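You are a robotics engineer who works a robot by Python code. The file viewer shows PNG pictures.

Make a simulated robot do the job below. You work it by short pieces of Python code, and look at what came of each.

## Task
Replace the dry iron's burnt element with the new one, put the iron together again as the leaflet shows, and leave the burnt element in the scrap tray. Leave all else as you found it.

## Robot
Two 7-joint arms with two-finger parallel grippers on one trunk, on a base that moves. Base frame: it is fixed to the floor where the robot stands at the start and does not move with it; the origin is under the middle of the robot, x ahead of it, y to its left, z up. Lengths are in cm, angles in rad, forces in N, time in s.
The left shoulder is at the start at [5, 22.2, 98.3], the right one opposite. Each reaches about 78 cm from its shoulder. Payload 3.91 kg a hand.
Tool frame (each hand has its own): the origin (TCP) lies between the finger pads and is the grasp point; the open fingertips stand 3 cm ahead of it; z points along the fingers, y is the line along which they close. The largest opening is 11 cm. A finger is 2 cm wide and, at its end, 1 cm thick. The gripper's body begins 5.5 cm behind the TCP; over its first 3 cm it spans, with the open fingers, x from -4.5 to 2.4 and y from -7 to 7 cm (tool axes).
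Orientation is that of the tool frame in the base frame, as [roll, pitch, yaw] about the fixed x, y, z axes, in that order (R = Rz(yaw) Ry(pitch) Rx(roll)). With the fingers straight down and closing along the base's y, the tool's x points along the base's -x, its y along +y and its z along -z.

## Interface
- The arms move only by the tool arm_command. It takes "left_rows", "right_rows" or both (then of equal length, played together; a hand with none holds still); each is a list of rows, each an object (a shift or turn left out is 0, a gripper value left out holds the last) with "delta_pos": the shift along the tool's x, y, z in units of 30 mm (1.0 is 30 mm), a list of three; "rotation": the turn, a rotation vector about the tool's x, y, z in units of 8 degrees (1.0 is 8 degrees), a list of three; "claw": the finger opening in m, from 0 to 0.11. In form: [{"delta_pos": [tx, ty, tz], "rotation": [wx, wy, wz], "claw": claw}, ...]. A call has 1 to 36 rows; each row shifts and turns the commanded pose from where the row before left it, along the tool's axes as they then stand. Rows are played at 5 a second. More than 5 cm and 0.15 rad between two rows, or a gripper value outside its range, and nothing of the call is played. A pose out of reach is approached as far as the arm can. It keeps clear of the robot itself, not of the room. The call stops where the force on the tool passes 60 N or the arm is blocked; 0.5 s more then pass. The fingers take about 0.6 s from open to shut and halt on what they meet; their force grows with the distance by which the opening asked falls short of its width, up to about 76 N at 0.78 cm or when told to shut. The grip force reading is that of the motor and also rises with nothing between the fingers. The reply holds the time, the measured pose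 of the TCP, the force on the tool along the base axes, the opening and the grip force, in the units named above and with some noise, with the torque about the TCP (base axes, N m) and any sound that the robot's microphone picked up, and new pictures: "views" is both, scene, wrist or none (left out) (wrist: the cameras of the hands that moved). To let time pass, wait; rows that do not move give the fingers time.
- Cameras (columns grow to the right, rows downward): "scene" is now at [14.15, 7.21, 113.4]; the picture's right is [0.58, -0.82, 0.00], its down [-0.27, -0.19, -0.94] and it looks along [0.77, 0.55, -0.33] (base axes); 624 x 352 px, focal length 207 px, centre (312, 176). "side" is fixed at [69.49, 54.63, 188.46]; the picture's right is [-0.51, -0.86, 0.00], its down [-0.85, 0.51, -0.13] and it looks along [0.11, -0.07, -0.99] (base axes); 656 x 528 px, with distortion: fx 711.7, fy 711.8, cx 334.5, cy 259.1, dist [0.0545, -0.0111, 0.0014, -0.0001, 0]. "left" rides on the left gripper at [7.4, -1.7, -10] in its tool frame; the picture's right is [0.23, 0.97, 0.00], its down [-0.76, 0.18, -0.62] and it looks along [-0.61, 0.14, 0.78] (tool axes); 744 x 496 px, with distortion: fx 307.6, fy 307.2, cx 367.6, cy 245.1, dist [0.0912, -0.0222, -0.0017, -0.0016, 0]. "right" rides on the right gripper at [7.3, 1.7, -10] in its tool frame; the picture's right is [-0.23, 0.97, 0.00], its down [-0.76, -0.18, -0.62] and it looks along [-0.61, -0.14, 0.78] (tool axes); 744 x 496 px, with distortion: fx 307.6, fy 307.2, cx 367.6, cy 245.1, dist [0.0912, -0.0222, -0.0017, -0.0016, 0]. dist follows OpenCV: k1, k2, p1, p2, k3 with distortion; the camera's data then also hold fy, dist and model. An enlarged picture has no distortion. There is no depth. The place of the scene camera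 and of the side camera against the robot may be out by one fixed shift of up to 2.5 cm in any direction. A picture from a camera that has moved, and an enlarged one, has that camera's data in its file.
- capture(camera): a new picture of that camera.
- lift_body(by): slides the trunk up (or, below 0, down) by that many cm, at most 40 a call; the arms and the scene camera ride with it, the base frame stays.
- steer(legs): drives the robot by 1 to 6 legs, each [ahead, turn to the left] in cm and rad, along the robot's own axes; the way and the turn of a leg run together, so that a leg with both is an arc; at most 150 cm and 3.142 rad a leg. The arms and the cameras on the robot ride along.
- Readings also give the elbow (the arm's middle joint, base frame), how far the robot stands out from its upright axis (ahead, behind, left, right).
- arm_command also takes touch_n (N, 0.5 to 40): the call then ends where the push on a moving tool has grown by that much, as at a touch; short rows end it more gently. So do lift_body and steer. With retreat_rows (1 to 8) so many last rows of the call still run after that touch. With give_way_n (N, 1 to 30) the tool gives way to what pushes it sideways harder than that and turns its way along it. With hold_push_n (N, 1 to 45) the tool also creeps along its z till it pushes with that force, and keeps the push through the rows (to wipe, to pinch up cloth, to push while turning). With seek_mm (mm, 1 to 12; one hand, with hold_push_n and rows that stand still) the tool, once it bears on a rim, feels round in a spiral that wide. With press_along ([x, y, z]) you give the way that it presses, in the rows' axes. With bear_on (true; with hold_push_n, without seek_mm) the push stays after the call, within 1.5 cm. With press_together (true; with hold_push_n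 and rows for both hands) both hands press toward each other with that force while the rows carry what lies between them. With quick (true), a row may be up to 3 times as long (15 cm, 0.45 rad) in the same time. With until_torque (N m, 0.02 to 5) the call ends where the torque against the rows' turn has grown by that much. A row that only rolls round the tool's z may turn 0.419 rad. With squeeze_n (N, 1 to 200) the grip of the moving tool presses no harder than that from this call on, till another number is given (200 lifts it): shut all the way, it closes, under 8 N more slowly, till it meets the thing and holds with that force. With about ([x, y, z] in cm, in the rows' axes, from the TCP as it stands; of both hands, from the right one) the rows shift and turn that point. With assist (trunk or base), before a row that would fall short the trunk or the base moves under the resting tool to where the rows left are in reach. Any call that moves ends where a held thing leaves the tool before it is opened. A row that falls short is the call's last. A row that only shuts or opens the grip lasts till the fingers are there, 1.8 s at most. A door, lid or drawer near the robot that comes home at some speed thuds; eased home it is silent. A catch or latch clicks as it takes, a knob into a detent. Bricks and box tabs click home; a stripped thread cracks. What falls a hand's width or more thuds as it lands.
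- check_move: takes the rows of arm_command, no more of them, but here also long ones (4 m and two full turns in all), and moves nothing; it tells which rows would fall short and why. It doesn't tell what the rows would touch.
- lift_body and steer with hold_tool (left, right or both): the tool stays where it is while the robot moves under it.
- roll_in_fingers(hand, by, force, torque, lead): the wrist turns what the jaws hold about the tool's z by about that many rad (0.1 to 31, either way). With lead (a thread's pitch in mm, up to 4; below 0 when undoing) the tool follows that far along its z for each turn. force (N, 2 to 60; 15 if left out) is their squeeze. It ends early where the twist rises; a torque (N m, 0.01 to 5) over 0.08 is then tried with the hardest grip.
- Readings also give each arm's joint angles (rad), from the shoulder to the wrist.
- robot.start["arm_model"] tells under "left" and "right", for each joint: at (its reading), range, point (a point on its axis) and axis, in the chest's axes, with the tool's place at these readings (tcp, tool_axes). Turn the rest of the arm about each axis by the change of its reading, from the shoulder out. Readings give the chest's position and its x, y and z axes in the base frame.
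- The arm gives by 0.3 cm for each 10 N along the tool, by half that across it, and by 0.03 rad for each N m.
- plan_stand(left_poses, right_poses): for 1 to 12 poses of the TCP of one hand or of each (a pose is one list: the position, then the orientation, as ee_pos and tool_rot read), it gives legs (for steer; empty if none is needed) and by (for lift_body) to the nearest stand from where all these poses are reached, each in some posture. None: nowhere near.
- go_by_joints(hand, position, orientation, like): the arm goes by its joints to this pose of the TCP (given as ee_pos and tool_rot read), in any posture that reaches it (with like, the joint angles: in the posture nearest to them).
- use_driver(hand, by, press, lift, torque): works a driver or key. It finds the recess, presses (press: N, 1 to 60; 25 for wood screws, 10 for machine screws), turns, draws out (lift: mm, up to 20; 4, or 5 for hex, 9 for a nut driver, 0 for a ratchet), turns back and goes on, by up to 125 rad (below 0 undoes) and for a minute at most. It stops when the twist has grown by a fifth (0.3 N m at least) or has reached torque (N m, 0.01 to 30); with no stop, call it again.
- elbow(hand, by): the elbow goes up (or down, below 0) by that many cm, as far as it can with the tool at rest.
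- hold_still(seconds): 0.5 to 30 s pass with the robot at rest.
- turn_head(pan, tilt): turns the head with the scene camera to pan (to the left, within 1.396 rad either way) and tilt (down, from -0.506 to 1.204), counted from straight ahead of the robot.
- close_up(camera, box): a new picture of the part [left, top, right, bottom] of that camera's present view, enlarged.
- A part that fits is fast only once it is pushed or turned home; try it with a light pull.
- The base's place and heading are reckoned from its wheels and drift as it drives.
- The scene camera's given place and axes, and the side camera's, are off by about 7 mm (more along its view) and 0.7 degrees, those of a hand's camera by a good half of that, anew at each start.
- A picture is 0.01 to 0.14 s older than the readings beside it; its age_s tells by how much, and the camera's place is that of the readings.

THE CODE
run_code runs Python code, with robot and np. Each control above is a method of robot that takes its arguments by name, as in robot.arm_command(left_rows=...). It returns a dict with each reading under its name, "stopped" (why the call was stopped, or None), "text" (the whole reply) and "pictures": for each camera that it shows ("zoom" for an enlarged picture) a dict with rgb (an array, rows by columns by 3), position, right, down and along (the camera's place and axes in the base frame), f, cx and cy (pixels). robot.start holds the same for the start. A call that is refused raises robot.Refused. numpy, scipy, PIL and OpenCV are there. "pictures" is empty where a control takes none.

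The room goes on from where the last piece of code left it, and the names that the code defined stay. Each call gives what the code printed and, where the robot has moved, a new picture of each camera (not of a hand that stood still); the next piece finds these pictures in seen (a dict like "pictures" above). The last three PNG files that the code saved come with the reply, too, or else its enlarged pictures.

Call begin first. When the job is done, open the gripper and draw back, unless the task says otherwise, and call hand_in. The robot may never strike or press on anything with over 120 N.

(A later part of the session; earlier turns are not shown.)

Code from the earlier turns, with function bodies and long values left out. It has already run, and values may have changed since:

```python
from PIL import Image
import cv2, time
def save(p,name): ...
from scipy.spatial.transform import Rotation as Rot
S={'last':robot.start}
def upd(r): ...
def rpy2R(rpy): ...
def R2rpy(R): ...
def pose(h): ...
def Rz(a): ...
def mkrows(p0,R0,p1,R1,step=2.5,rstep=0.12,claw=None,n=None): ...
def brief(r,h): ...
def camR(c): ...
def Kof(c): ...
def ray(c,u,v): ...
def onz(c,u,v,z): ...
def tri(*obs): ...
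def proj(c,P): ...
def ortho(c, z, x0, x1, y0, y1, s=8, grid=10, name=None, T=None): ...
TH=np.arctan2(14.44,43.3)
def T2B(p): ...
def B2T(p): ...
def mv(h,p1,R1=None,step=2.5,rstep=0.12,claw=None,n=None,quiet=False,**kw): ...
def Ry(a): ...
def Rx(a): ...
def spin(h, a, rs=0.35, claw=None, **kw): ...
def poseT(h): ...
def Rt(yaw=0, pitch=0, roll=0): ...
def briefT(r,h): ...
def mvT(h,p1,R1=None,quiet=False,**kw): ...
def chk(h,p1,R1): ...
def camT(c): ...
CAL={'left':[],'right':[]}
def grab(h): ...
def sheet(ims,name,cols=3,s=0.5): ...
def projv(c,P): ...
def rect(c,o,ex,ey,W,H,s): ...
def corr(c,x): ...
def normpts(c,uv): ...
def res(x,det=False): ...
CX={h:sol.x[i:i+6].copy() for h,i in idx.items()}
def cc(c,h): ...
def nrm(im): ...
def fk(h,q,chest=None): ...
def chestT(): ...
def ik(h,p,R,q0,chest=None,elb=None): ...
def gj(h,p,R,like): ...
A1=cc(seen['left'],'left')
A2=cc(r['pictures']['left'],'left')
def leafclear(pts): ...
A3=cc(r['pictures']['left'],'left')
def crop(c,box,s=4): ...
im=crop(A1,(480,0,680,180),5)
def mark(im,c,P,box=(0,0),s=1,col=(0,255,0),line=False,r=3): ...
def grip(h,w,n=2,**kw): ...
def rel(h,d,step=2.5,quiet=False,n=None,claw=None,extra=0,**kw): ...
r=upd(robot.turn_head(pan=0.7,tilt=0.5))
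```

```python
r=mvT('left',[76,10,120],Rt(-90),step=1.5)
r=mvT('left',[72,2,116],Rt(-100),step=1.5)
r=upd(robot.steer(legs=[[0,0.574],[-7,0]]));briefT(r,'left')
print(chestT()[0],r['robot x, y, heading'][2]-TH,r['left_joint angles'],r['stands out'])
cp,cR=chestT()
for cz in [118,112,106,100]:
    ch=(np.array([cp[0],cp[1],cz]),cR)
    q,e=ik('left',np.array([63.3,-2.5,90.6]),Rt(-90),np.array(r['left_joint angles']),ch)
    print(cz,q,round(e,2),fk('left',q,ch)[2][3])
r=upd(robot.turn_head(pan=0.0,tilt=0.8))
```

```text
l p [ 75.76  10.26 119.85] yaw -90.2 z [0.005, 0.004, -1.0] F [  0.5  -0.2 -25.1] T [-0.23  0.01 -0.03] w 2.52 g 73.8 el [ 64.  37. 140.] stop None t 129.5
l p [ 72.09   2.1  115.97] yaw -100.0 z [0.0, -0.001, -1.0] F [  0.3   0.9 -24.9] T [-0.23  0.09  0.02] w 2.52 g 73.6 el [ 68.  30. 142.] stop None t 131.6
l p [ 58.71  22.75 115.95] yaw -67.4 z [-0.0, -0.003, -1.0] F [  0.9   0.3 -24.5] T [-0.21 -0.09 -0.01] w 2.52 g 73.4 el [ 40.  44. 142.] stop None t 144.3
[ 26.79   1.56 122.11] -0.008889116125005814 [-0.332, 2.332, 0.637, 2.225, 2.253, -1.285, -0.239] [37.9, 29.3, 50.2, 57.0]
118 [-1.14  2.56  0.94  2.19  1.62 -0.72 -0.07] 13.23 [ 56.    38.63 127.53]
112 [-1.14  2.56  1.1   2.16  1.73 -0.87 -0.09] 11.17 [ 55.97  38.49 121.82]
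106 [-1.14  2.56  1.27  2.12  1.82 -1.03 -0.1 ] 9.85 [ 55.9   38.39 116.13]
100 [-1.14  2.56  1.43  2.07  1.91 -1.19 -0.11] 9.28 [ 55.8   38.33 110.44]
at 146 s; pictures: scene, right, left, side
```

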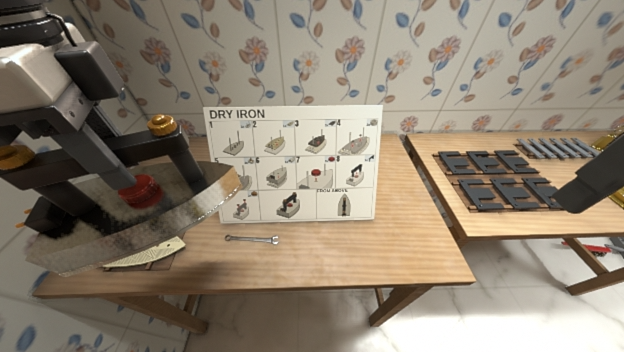

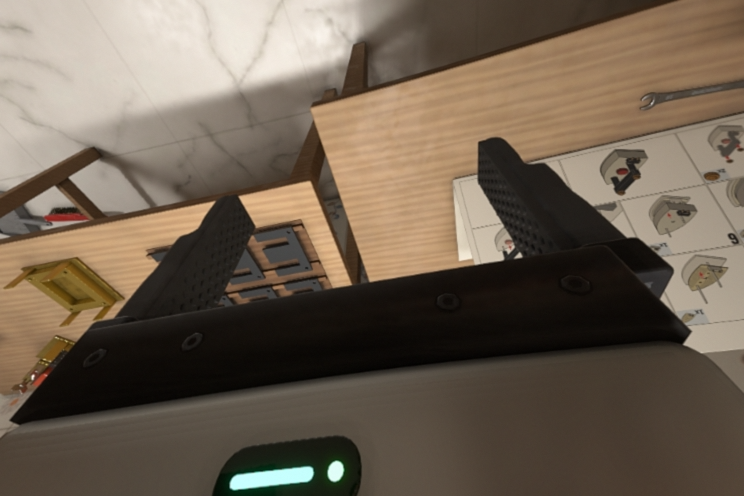

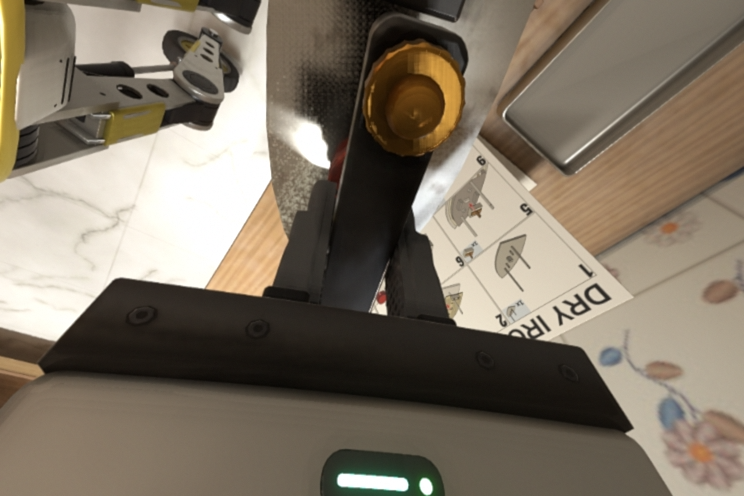

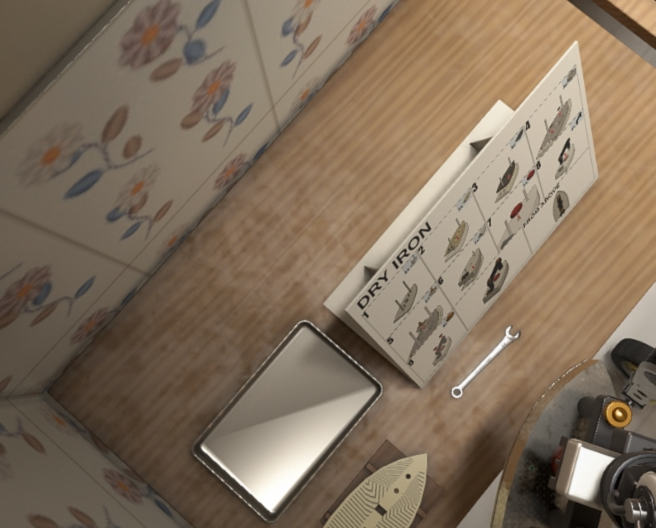

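```python
for hd in [-0.35,-0.5,-0.65]:
  for cz in [112,106,100]:
    ch=(np.array([cp[0],cp[1],cz]),Rz(hd))
    q,e=ik('left',np.array([63.3,-2.5,90.6]),Rt(-90),np.array(S['last']['left_joint angles']),ch)
    print(hd,cz,q,round(e,2),fk('left',q,ch)[2][3])
```

```text
-0.35 112 [-1.14  2.56  1.03  2.13  1.73 -1.08  0.19] 2.21 [ 66.65  26.66 121.78]
-0.35 106 [-1.14  2.56  1.23  2.08  1.84 -1.3   0.18] 0.8 [ 66.54  26.55 116.15]
-0.35 100 [-1.14  2.56  1.43  2.01  1.94 -1.51  0.17] 0.24 [ 66.41  26.51 110.52]
-0.5 112 [-0.99  2.56  0.83  2.2   1.78 -1.    0.3 ] 0.0 [ 68.58  21.4  124.91]
-0.5 106 [-0.79  2.56  0.83  2.19  2.01 -1.05  0.17] 0.0 [ 65.89  22.87 123.13]
-0.5 100 [-0.62  2.56  0.85  2.14  2.21 -1.16  0.05] 0.0 [ 63.09  24.37 120.13]
-0.65 112 [-0.75  2.53  0.52  2.33  1.81 -0.81  0.34] 0.0 [ 68.63  18.17 129.03]
-0.65 106 [-0.55  2.5   0.55  2.32  2.06 -0.93  0.18] 0.0 [ 65.77  21.1  126.04]
-0.65 100 [-0.4   2.46  0.61  2.27  2.25 -1.11  0.07] 0.0 [ 63.54  23.84 121.41]
at 146 s; pictures: none, as the robot has not moved
```

```python
r=upd(robot.steer(legs=[[0,-0.6]]));briefT(r,'left')
r=mvT('left',[64,-1,115],Rt(-90),step=1.5,rstep=0.08)
r=upd(robot.lift_body(by=-14));briefT(r,'left')
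print(chk('left',[63.3,-2.5,90.6],Rt(-90)))
r=mvT('left',[63.3,-2.5,94],Rt(-90),step=1.2)
r=upd(robot.turn_head(pan=0.35,tilt=0.8))
```

```text
l p [ 64.99   1.01 115.91] yaw -101.7 z [0.001, -0.001, -1.0] F [  0.7   0.2 -25.2] T [-0.18  0.04  0.02] w 2.52 g 73.9 el [ 63.  29. 142.] stop None t 157.6
l p [ 64.13  -1.25 115.  ] yaw -90.2 z [0.0, -0.004, -1.0] F [ -0.2  -0.2 -25.7] T [-0.23  0.01  0.05] w 2.52 g 74.1 el [ 64.  26. 142.] stop None t 158.7
l p [ 64.04  -1.19 101.  ] yaw -90.2 z [0.0, -0.004, -1.0] F [ -0.8   0.3 -26.1] T [-0.21  0.02 -0.01] w 2.52 g 74.0 el [ 64.  27. 128.] stop None t 160.9
every row is in reach
l p [63.22 -2.3  93.86] yaw -89.7 z [-0.003, 0.003, -1.0] F [ -0.2   0.5 -25.2] T [-0.25  0.   -0.01] w 2.52 g 73.4 el [ 68.  24. 125.] stop None t 162.6
at 164 s; pictures: scene, right, left, side
```

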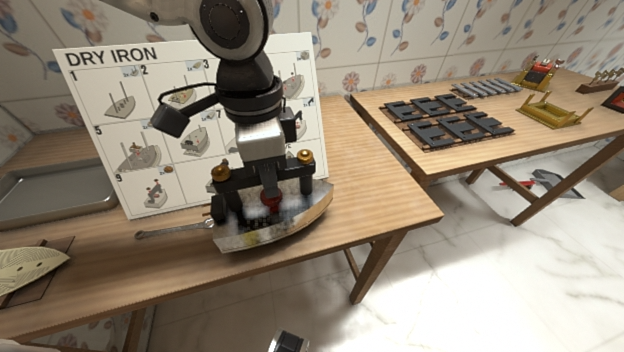

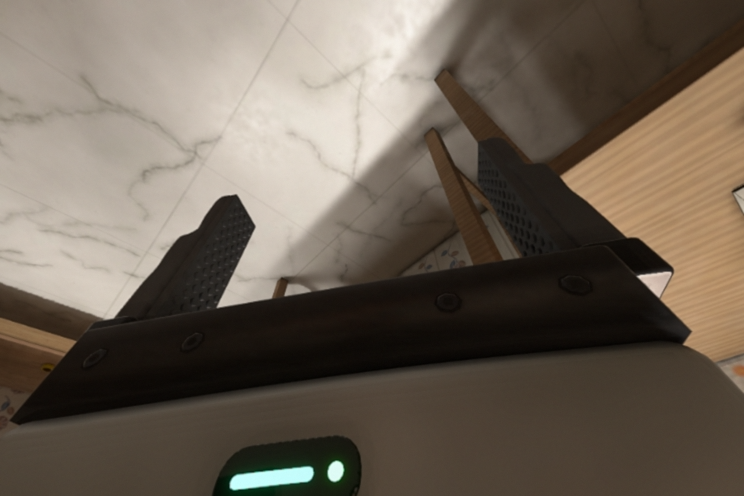

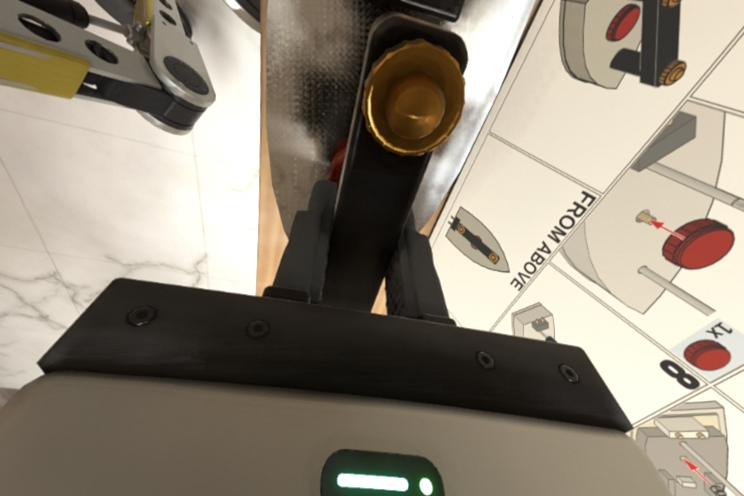

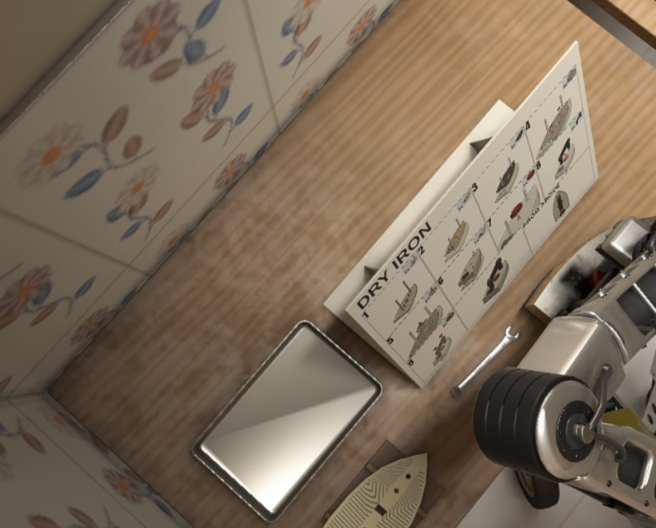

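```python
r=mvT('left',[63.3,-2.8,91.5],Rt(-90),step=0.8)
r=rel('left',[0,0,-1.6],step=0.15,touch_n=18)
r=upd(robot.hold_still(seconds=0.5));briefT(r,'left')
```

```text
l p [63.4  -2.8  91.59] yaw -90.2 z [-0.005, 0.006, -1.0] F [ -0.    0.9 -25. ] T [-0.22 -0.01  0.01] w 2.52 g 73.4 el [ 68.  22. 124.] stop None t 165.2
l p [63.46 -2.82 90.68] yaw -90.2 z [-0.001, 0.008, -1.0] F [  3.5   2.6 -11.4] T [-0.3   0.33 -0.05] w 2.52 g 74.6 el [ 69.  21. 124.] stop None t 167.6
l p [63.42 -2.9  90.6 ] yaw -90.3 z [-0.003, 0.01, -1.0] F [  1.6   0.3 -18.3] T [-0.25 -0.03  0.05] w 2.52 g 73.6 el [ 69.  22. 124.] stop None t 168.1
at 168 s; pictures: scene, left, side
```

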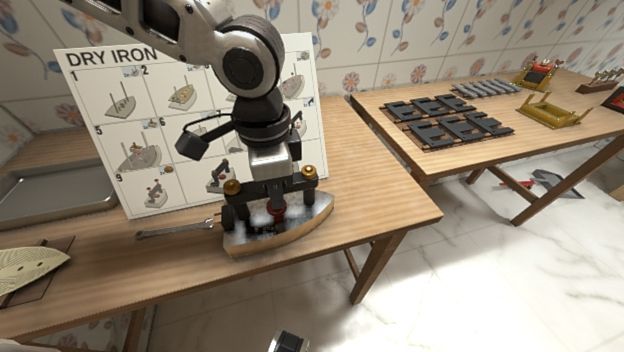

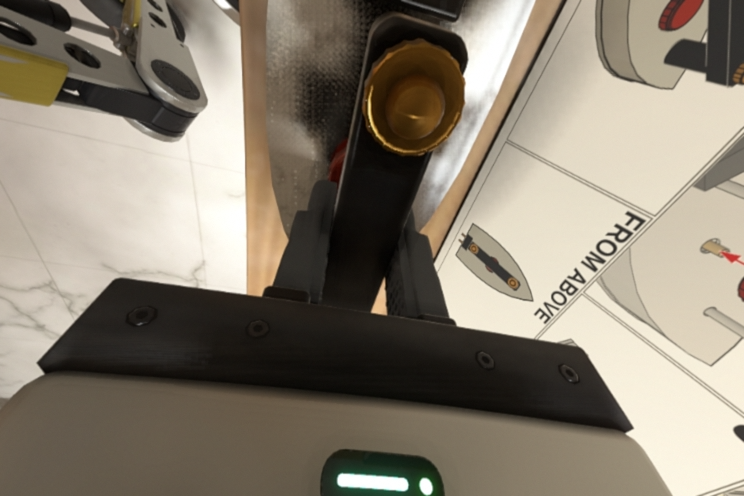

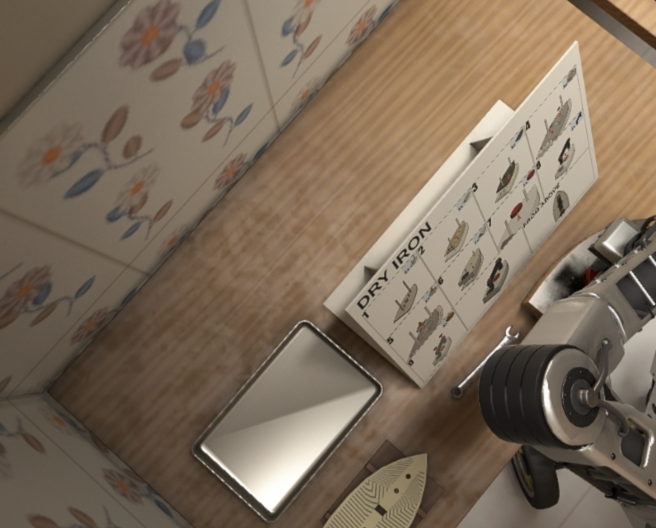

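```python
r=rel('left',[0,0,-0.35],step=0.12,extra=2)
r=grip('left',0.07,n=3)
r=rel('left',[0,0,10],step=2)
r=mvT('left',[60,22,104],Rt(-45))
qa=np.array(r['left_joint angles']);print(qa)
for w in [[2.22,-1.9,0.5],[-0.92,1.9,-2.5]]:
  for tp in [[64,8,106],[62,-4,106]]:
    q,e=ik('left',np.array(tp),Rt(-45),np.array([2.16,1.3,-1.6,2.2]+w),elb=np.array([60,35,115]));print(tp,q,round(e,2),fk('left',q)[2][3])
```

```text
l p [63.4  -2.93 90.6 ] yaw -90.4 z [-0.001, 0.008, -1.0] F [ 3.6 -1.1 -1.4] T [-0.03  0.58  0.04] w 2.52 g 74.1 el [ 69.  22. 124.] stop None t 169.2
l p [63.48 -2.87 90.55] yaw -90.4 z [-0.001, 0.005, -1.0] F [ 0.1 -0.3 -0.3] T [-0.02 -0.02  0.02] w 6.95 g 0.1 el [ 69.  21. 124.] stop None t 171.4
l p [63.36 -2.77 99.56] yaw -89.9 z [0.001, 0.003, -1.0] F [-1.2 -1.1  0.4] T [-0.02 -0.02  0.  ] w 6.95 g 0.1 el [ 66.  25. 126.] stop None t 172.7
l p [ 60.28  21.93 104.03] yaw -45.5 z [0.003, -0.001, -1.0] F [ 0.2 -0.2 -0.1] T [ 0.   -0.05 -0.02] w 6.95 g 0.1 el [ 43.  45. 118.] stop None t 176.0
[ 1.11  2.31 -0.56  2.48  2.27 -1.69  0.19]
[64, 8, 106] [ 2.66  1.24 -2.05  2.28  2.19 -1.79  0.85] 0.0 [ 64.3   35.92 117.68]
[62, -4, 106] [ 2.33  0.81 -1.81  2.1   2.18 -1.6   1.06] 0.01 [ 68.32  24.1  122.92]
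[64, 8, 106] [ 2.66  1.24 -2.05  2.28 -0.95  1.79 -2.29] 0.0 [ 64.3   35.92 117.68]
[62, -4, 106] [ 2.33  0.81 -1.81  2.1  -0.96  1.6  -2.08] 0.01 [ 68.32  24.1  122.91]
at 176 s; pictures: scene, left, side
```

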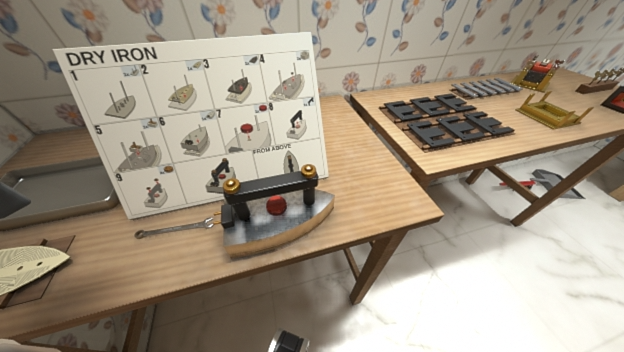

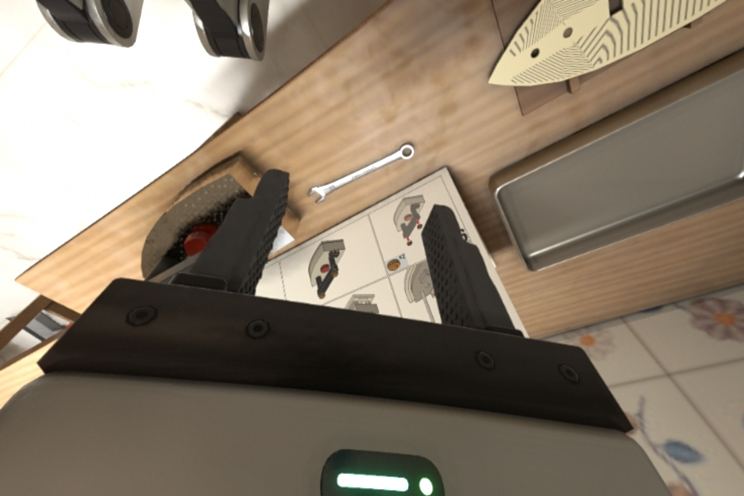

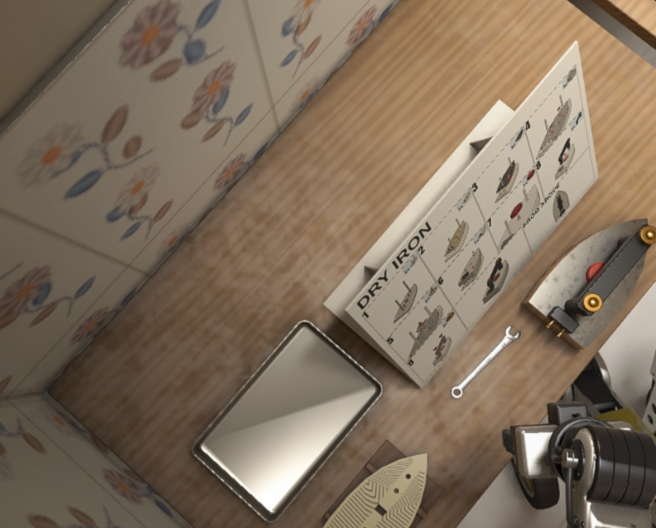

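```python
r=upd(robot.lift_body(by=12));briefT(r,'left')
qa=np.array(r['left_joint angles'])
tp=np.array([62,8,117.])
q,e=ik('left',tp,Rt(-45),np.array([2.66,1.24,-2.05,2.28,2.19,-1.79,0.85]),elb=np.array([60,35,125]));print(q,e)
for t in np.linspace(0,1,7):
    p,R,pts=fk('left',qa+(q-qa)*t);print(p,R[:,2],pts[3])
zmin=min(fk('left',qa+(q-qa)*t)[0][2] for t in np.linspace(0,1,20))
if zmin>106 and e<0.2: r=gj('left',tp,Rt(-45),q)
```

```text
l p [ 60.12  21.98 116.13] yaw -45.6 z [0.006, 0.002, -1.0] F [1.  0.3 0.5] T [-0.03  0.01  0.02] w 6.95 g 0.0 el [ 44.  45. 130.] stop None t 177.9
[ 2.48  1.27 -1.85  2.37  2.19 -1.8   0.96] 0.00240629131849861
[ 60.09  21.97 116.05] [ 0.01  0.   -1.  ] [ 43.27  44.93 130.08]
[ 60.75  19.59 114.68] [-0.05 -0.16 -0.99] [ 47.07  46.01 124.9 ]
[ 61.28  16.6  114.1 ] [-0.11 -0.25 -0.96] [ 51.76  45.39 121.35]
[ 61.54  13.56 114.22] [-0.16 -0.27 -0.95] [ 56.63  43.51 119.95]
[ 61.59  10.91 114.85] [-0.16 -0.22 -0.96] [ 60.94  40.91 120.84]
[ 61.65   8.99 115.79] [-0.11 -0.12 -0.99] [ 63.94  38.13 123.81]
[ 62.   8. 117.] [-0. -0. -1.] [ 65.09  35.65 128.29]
l p [ 62.03   7.97 116.89] yaw -44.9 z [0.001, 0.001, -1.0] F [-0.7  0.1  0. ] T [-0.   -0.04  0.  ] w 6.95 g 0.0 el [ 65.  36. 129.] stop None t 181.1
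[2.532, 1.272, -1.908, 2.377, 2.185, -1.78, 0.951]
at 181 s; pictures: scene, right, left, side
```

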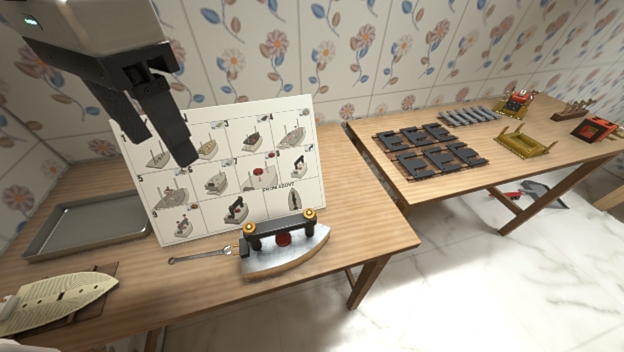

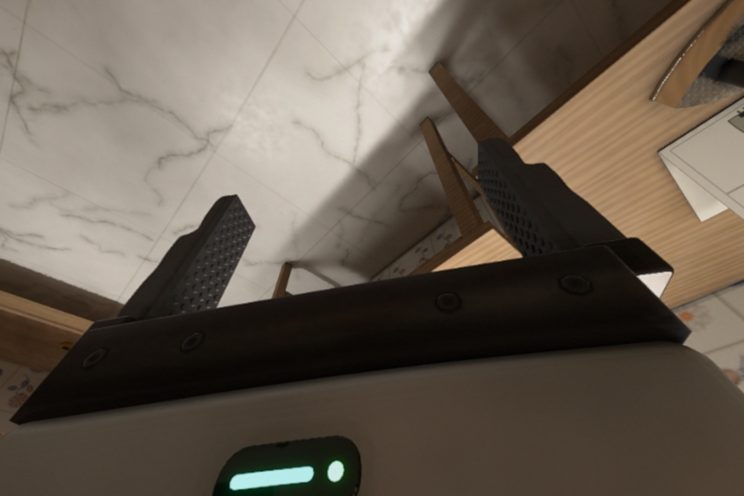

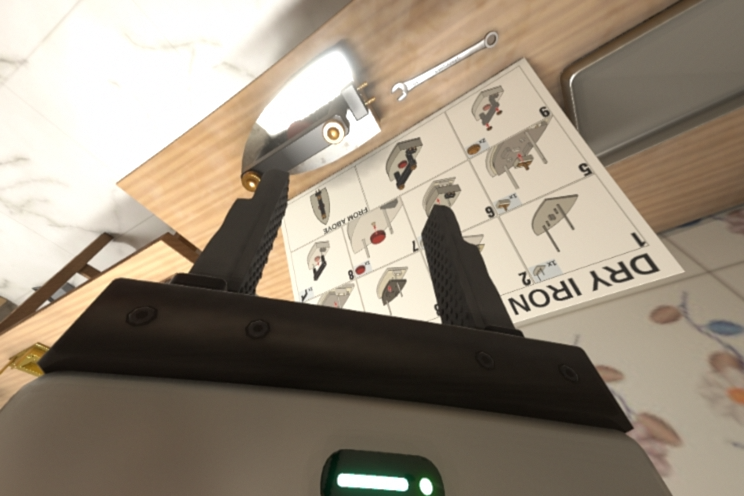

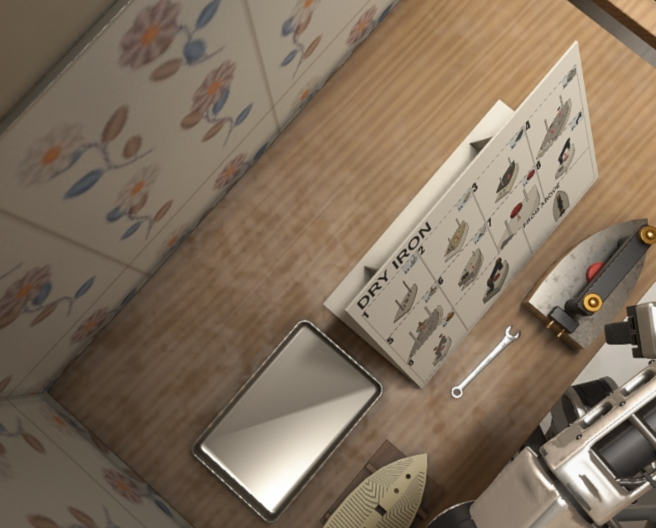

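```python
r=upd(robot.steer(legs=[[0,0.609],[2.5,0]]));briefT(r,'left')
r=upd(robot.lift_body(by=-10));briefT(r,'left');briefT(r,'right')
print(chestT()[0],r['robot x, y, heading'][2]-TH,r['stands out'])
r=upd(robot.turn_head(pan=0.0,tilt=1.0))
def zoom(cam,P,half):
    # enlarged picture around a table-frame point; half in px
    c=cc(robot.capture(camera=cam)['pictures'][cam],cam)
    u,v=projv(c,P)[0];H,W=c['rgb'].shape[:2]
    hw=half;hh=half*H/W
    u=np.clip(u,hw,W-hw);v=np.clip(v,hh,H-hh)
    return cc(robot.close_up(camera=cam,box=[float(u-hw),float(v-hh),float(u+hw),float(v+hh)])['pictures']['zoom'],cam)
z=zoom('scene',[63.4,-3,86],90);save(z,'a.png')
z=zoom('side',[67.5,16.5,81],58);save(z,'b.png');SPZ=z
```

```text
l p [ 54.52  26.94 116.9 ] yaw -10.1 z [0.0, 0.003, -1.0] F [ 0.3 -0.6  0.5] T [-0.02 -0.    0.01] w 6.95 g 0.1 el [ 41.  51. 129.] stop None t 183.8
l p [ 54.49  26.98 107.14] yaw -10.1 z [0.0, 0.003, -1.0] F [-0.3  0.  -0.8] T [0. 0. 0.] w 6.95 g 0.1 el [ 41.  51. 119.] stop None t 185.6
r p [ 54.08 -26.36 106.22] yaw -0.4 z [0.002, -0.006, -1.0] F [-0.4 -0.6 -0.4] T [-0.01 -0.02  0.02] w 10.98 g 0.0 el [ 41. -50. 115.] stop None t 185.6
[ 29.19   1.39 110.69] -0.007889116125005813 [29.9, 29.3, 56.5, 57.2]
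at 187 s; pictures: scene, right, left, side, a.png, b.png
```

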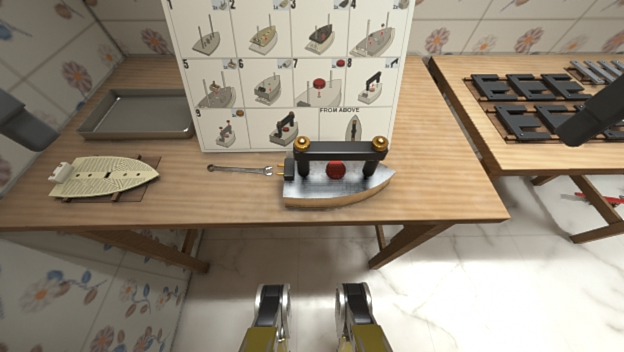

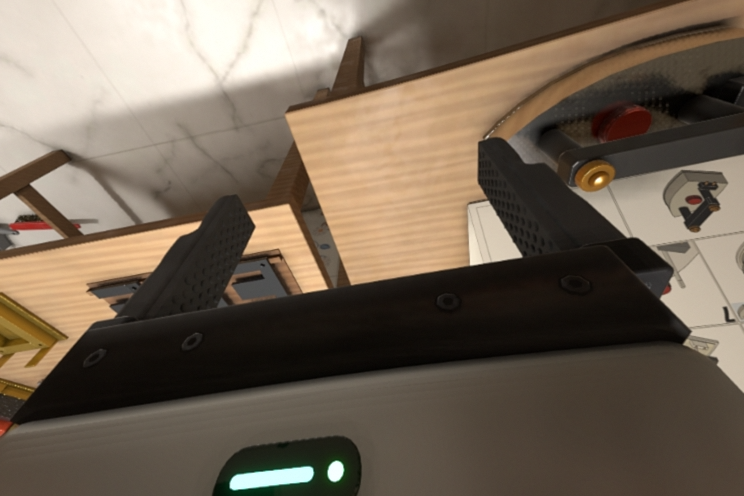

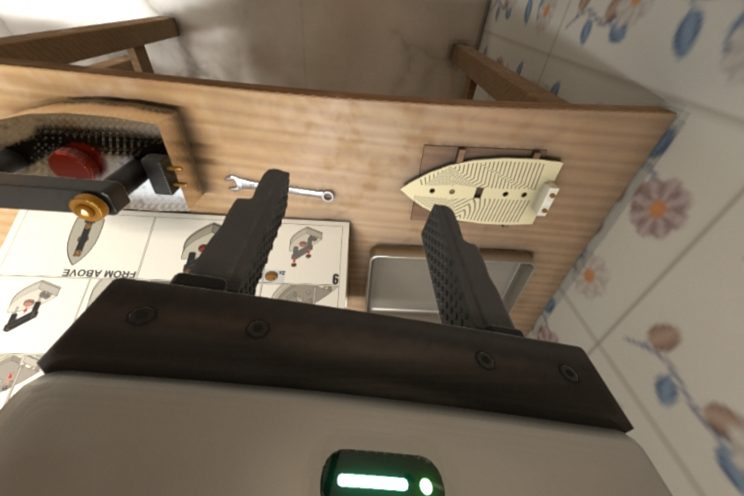

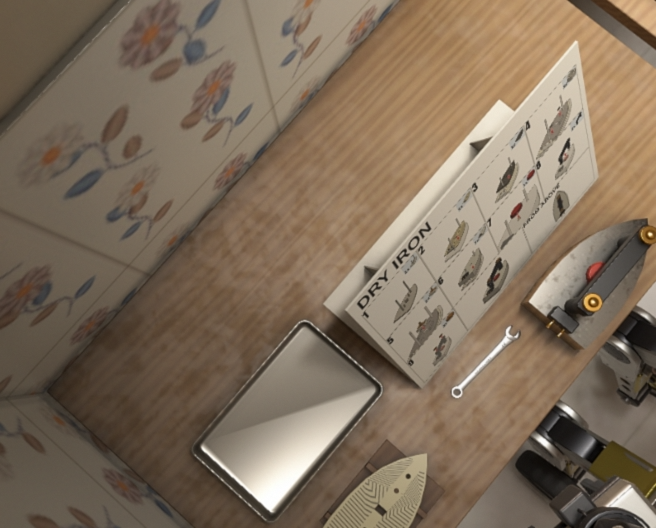

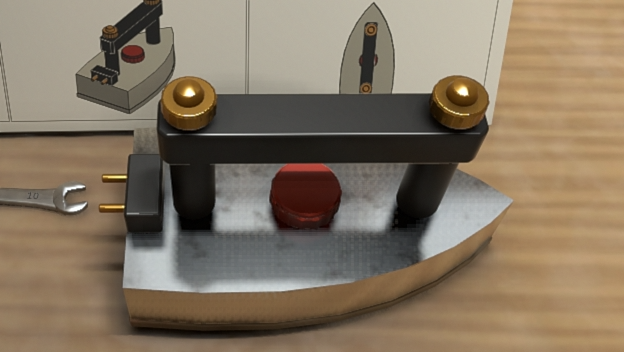

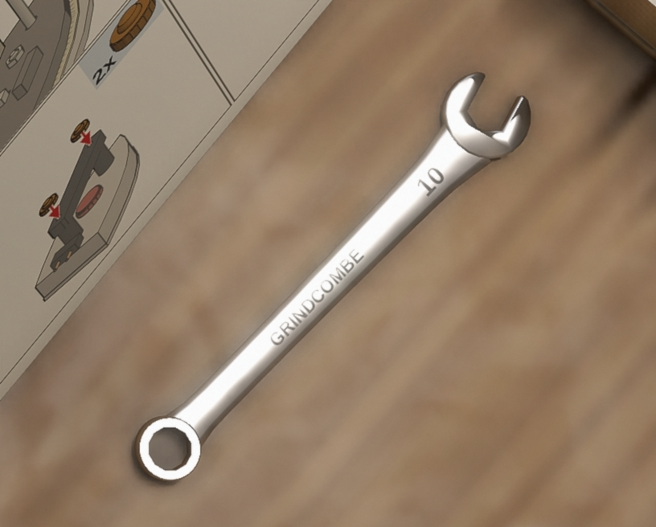

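```python
OFF={h:np.mean([R.T@(c['position']-p) for c,(p,R) in CAL[h]],0) for h in CAL}
ROF={h:Rot.from_matrix([R.T@camR(c) for c,(p,R) in CAL[h]]).mean().as_matrix() for h in CAL}
print(OFF)
def toolcam(h,c):
    # the calibrated camera of picture c expressed in the tool frame
    d=dict(c);d['position']=OFF[h].copy();d['right'],d['down'],d['along']=ROF[h].T
    return corr(d,CX[h])
def wz(h,box):
    return robot.close_up(camera=h,box=[float(b) for b in box])['pictures']['zoom']
TZ={}
for h,tp in [('right',[63,-25,85.5]),('left',[60,18,85.5])]:
    r=mvT(h,[tp[0],tp[1],98],Rt(0),claw=0.012)
    r=mvT(h,tp,Rt(0))
    z=wz(h,[280,120,460,240]);t=toolcam(h,z);im=z['rgb'].copy();w=r[h+'_width']
    for sg in (1,-1):
        mark(im,t,[[1,sg*w/2,0],[1,sg*w/2,3],[-1,sg*w/2,3],[-1,sg*w/2,0]],line=True)
        mark(im,t,[[1,sg*w/2,3],[1,sg*(w/2+1),3],[1,sg*(w/2+1),0]],line=True)
    Image.fromarray(im).save(h+'.png');print(z['f'],z['cx'],z['cy'],z['along'],seen[h]['along'])
    r=rel(h,[0,0,-3],step=0.1,touch_n=3);r=upd(robot.hold_still(seconds=0.5));briefT(r,h);TZ[h]=poseT(h)[0][2]
    r=rel(h,[0,0,4])
```

```text
{'left': array([ 7.38, -1.84, -9.93]), 'right': array([  7.42,   1.77, -10.07])}
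r p [ 63.15 -24.86  97.97] yaw -0.1 z [-0.001, 0.002, -1.0] F [ 0.2  0.3 -0.2] T [ 0.03 -0.    0.02] w 1.26 g 0.1 el [ 46. -48. 113.] stop None t 188.3
r p [ 62.61 -25.11  85.56] yaw -0.1 z [0.001, 0.002, -1.0] F [-0.1 -0.1  0. ] T [ 0.02 -0.01  0.  ] w 1.26 g 0.1 el [ 46. -48. 110.] stop None t 189.8
1280.7 361.7 517.1 [ 0.62  0.06 -0.78] [ 0.62  0.05 -0.78]
r p [ 62.78 -24.96  83.06] yaw -0.1 z [0.001, 0.002, -1.0] F [ 0.5 -0.3  0.3] T [-0.02 -0.   -0.01] w 1.26 g 0.0 el [ 47. -48. 109.] stop stopped in row 27 (right hand): the force on the tool changed by as much as was asked; the commanded pose now lies on the row's line, as far along as the tool got t 195.7
   >> stopped in row 27 (right hand): the force on the tool changed by as much as was asked; the commanded pose now lies on the row's line, as far along as the tool got
r p [ 62.77 -24.97  83.06] yaw -0.1 z [0.001, 0.002, -1.0] F [-0.   0.2  0.3] T [ 0.03 -0.01 -0.01] w 1.26 g 0.0 el [ 47. -48. 109.] stop None t 196.2
r p [ 62.88 -25.05  86.95] yaw 0.2 z [0.004, 0.003, -1.0] F [-0.1 -0.6  0.6] T [-0.04 -0.02  0.02] w 1.26 g 0.1 el [ 46. -48. 110.] stop None t 197.0
l p [60.07 17.75 97.89] yaw 0.1 z [-0.003, 0.004, -1.0] F [0.4 0.1 0. ] T [ 0.    0.01 -0.02] w 1.18 g 0.1 el [ 52.  45. 123.] stop None t 198.6
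l p [60.   18.2  85.59] yaw -0.1 z [0.006, -0.008, -1.0] F [ 0.7 -0.7  0.1] T [-0.01  0.03 -0.03] w 1.18 g 0.1 el [ 55.  44. 116.] stop None t 200.2
1280.7 361.7 517.1 [ 0.54  0.32 -0.78] [ 0.58  0.23 -0.78]
l p [60.03 18.1  82.92] yaw -0.1 z [0.006, -0.008, -1.0] F [ 0.4 -0.8  0.1] T [-0.03 -0.01  0.01] w 1.18 g 0.1 el [ 56.  44. 115.] stop stopped in row 27 (left hand): the force on the tool changed by as much as was asked; the commanded pose now lies on the row's line, as far along as the tool got t 206.2
   >> stopped in row 27 (left hand): the force on the tool changed by as much as was asked; the commanded pose now lies on the row's line, as far along as the tool got
l p [60.03 18.1  82.93] yaw -0.1 z [0.006, -0.008, -1.0] F [ 0.9 -0.4  0.9] T [ 0.01 -0.    0.01] w 1.18 g 0.1 el [ 56.  44. 115.] stop None t 206.7
l p [59.97 18.2  87.14] yaw -0.1 z [0.006, -0.008, -1.0] F [ 0.4 -0.3  0.4] T [-0.03  0.01 -0.01] w 1.18 g 0.0 el [ 54.  45. 117.] stop None t 207.6
at 208 s; pictures: scene, right, left, side, right.png, left.png
```

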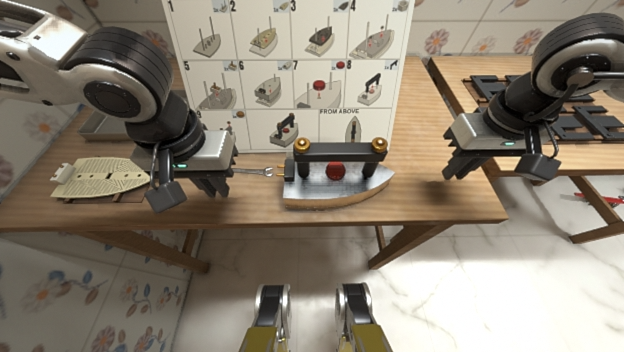

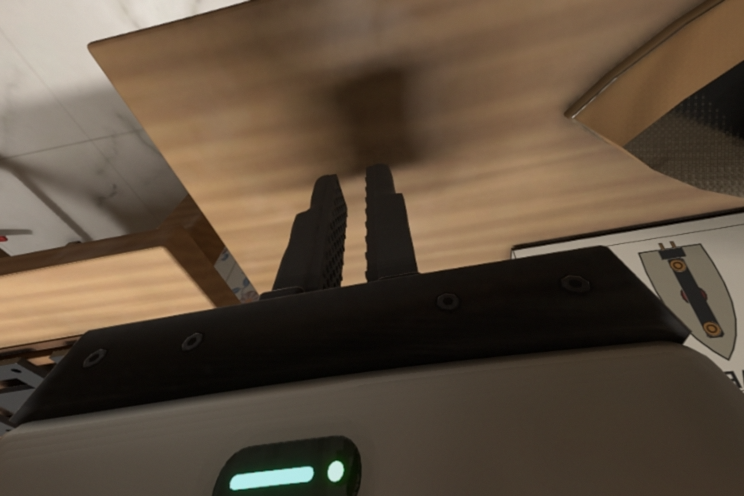

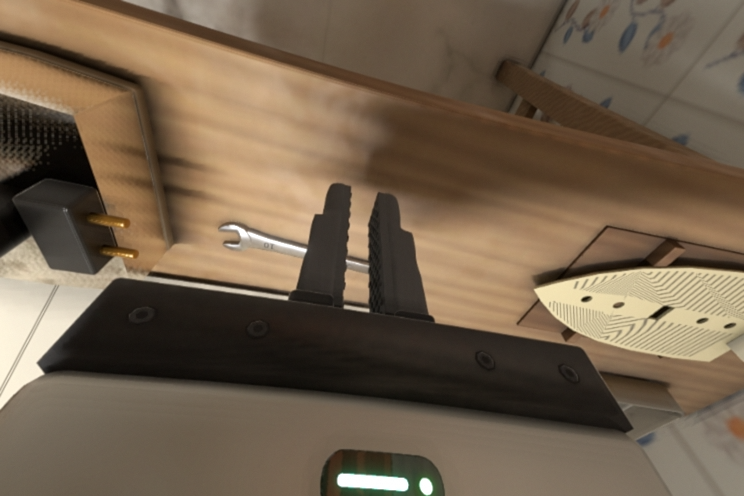

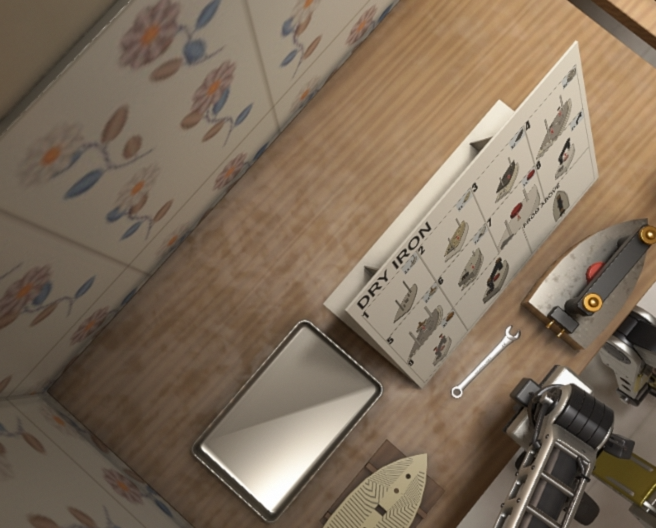

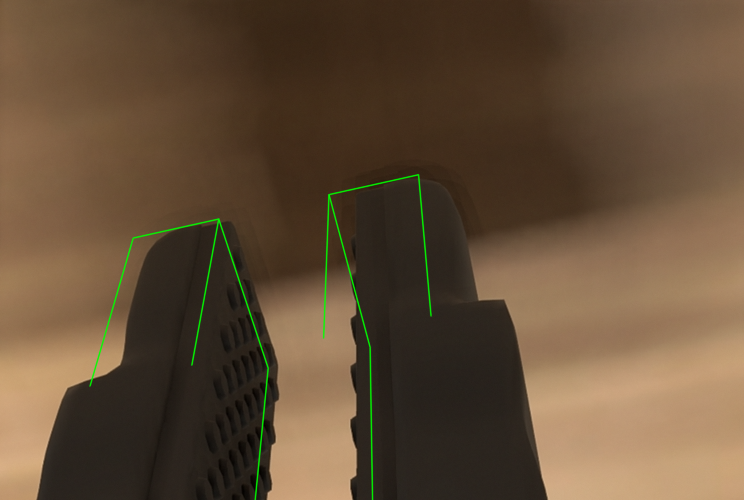

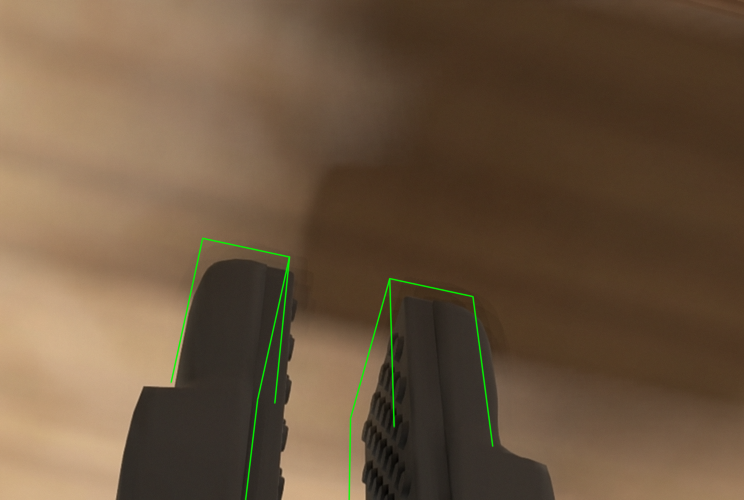

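```python
ZT=80.0
FZ={}
for h in ['right','left']:
    FZ[h]=[wz(h,[280,120,460,240])]
    r=rel(h,[0,0,6]);r=grip(h,0.09,n=3)
    if h=='right': bs=[[200,150,320,230],[400,100,520,180]]
    else: bs=[[200,130,320,210],[400,170,520,250]]
    FZ[h]+=[wz(h,b) for b in bs];FZ[h+'w']=r[h+'_width']
    ims=[]
    for z in FZ[h][1:]:
        t=toolcam(h,z);im=np.clip(z['rgb'].astype(float)**0.6*255**0.4,0,255).astype(np.uint8);w=FZ[h+'w']+0.19
        for sg in (1,-1):
            mark(im,t,[[1,sg*w/2,1],[1,sg*w/2,3],[-1,sg*w/2,3],[-1,sg*w/2,1]],line=True)
        ims.append(im)
    sheet(ims,h+'.png',cols=2,s=1)
```

```text
r p [ 62.76 -24.94  92.9 ] yaw 0.2 z [0.002, 0.003, -1.0] F [-0.3  1.4 -0.6] T [-0.01  0.    0.02] w 1.26 g 0.1 el [ 46. -48. 112.] stop None t 208.7
r p [ 62.75 -24.93  92.87] yaw 0.2 z [0.002, 0.003, -1.0] F [0.5 0.  0.3] T [-0.03  0.01  0.  ] w 9.03 g 0.1 el [ 46. -48. 112.] stop None t 209.8
l p [59.84 18.1  93.02] yaw -0.1 z [0.006, -0.008, -1.0] F [ 0.5  0.5 -0.2] T [0.   0.01 0.02] w 1.18 g 0.0 el [ 53.  45. 120.] stop None t 210.9
l p [59.85 18.1  93.02] yaw -0.1 z [0.006, -0.008, -1.0] F [-0.7  0.  -0.9] T [-0.02  0.02  0.02] w 8.97 g 0.0 el [ 53.  45. 120.] stop None t 212.0
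at 212 s; pictures: scene, right, left, side, right.png, left.png
```

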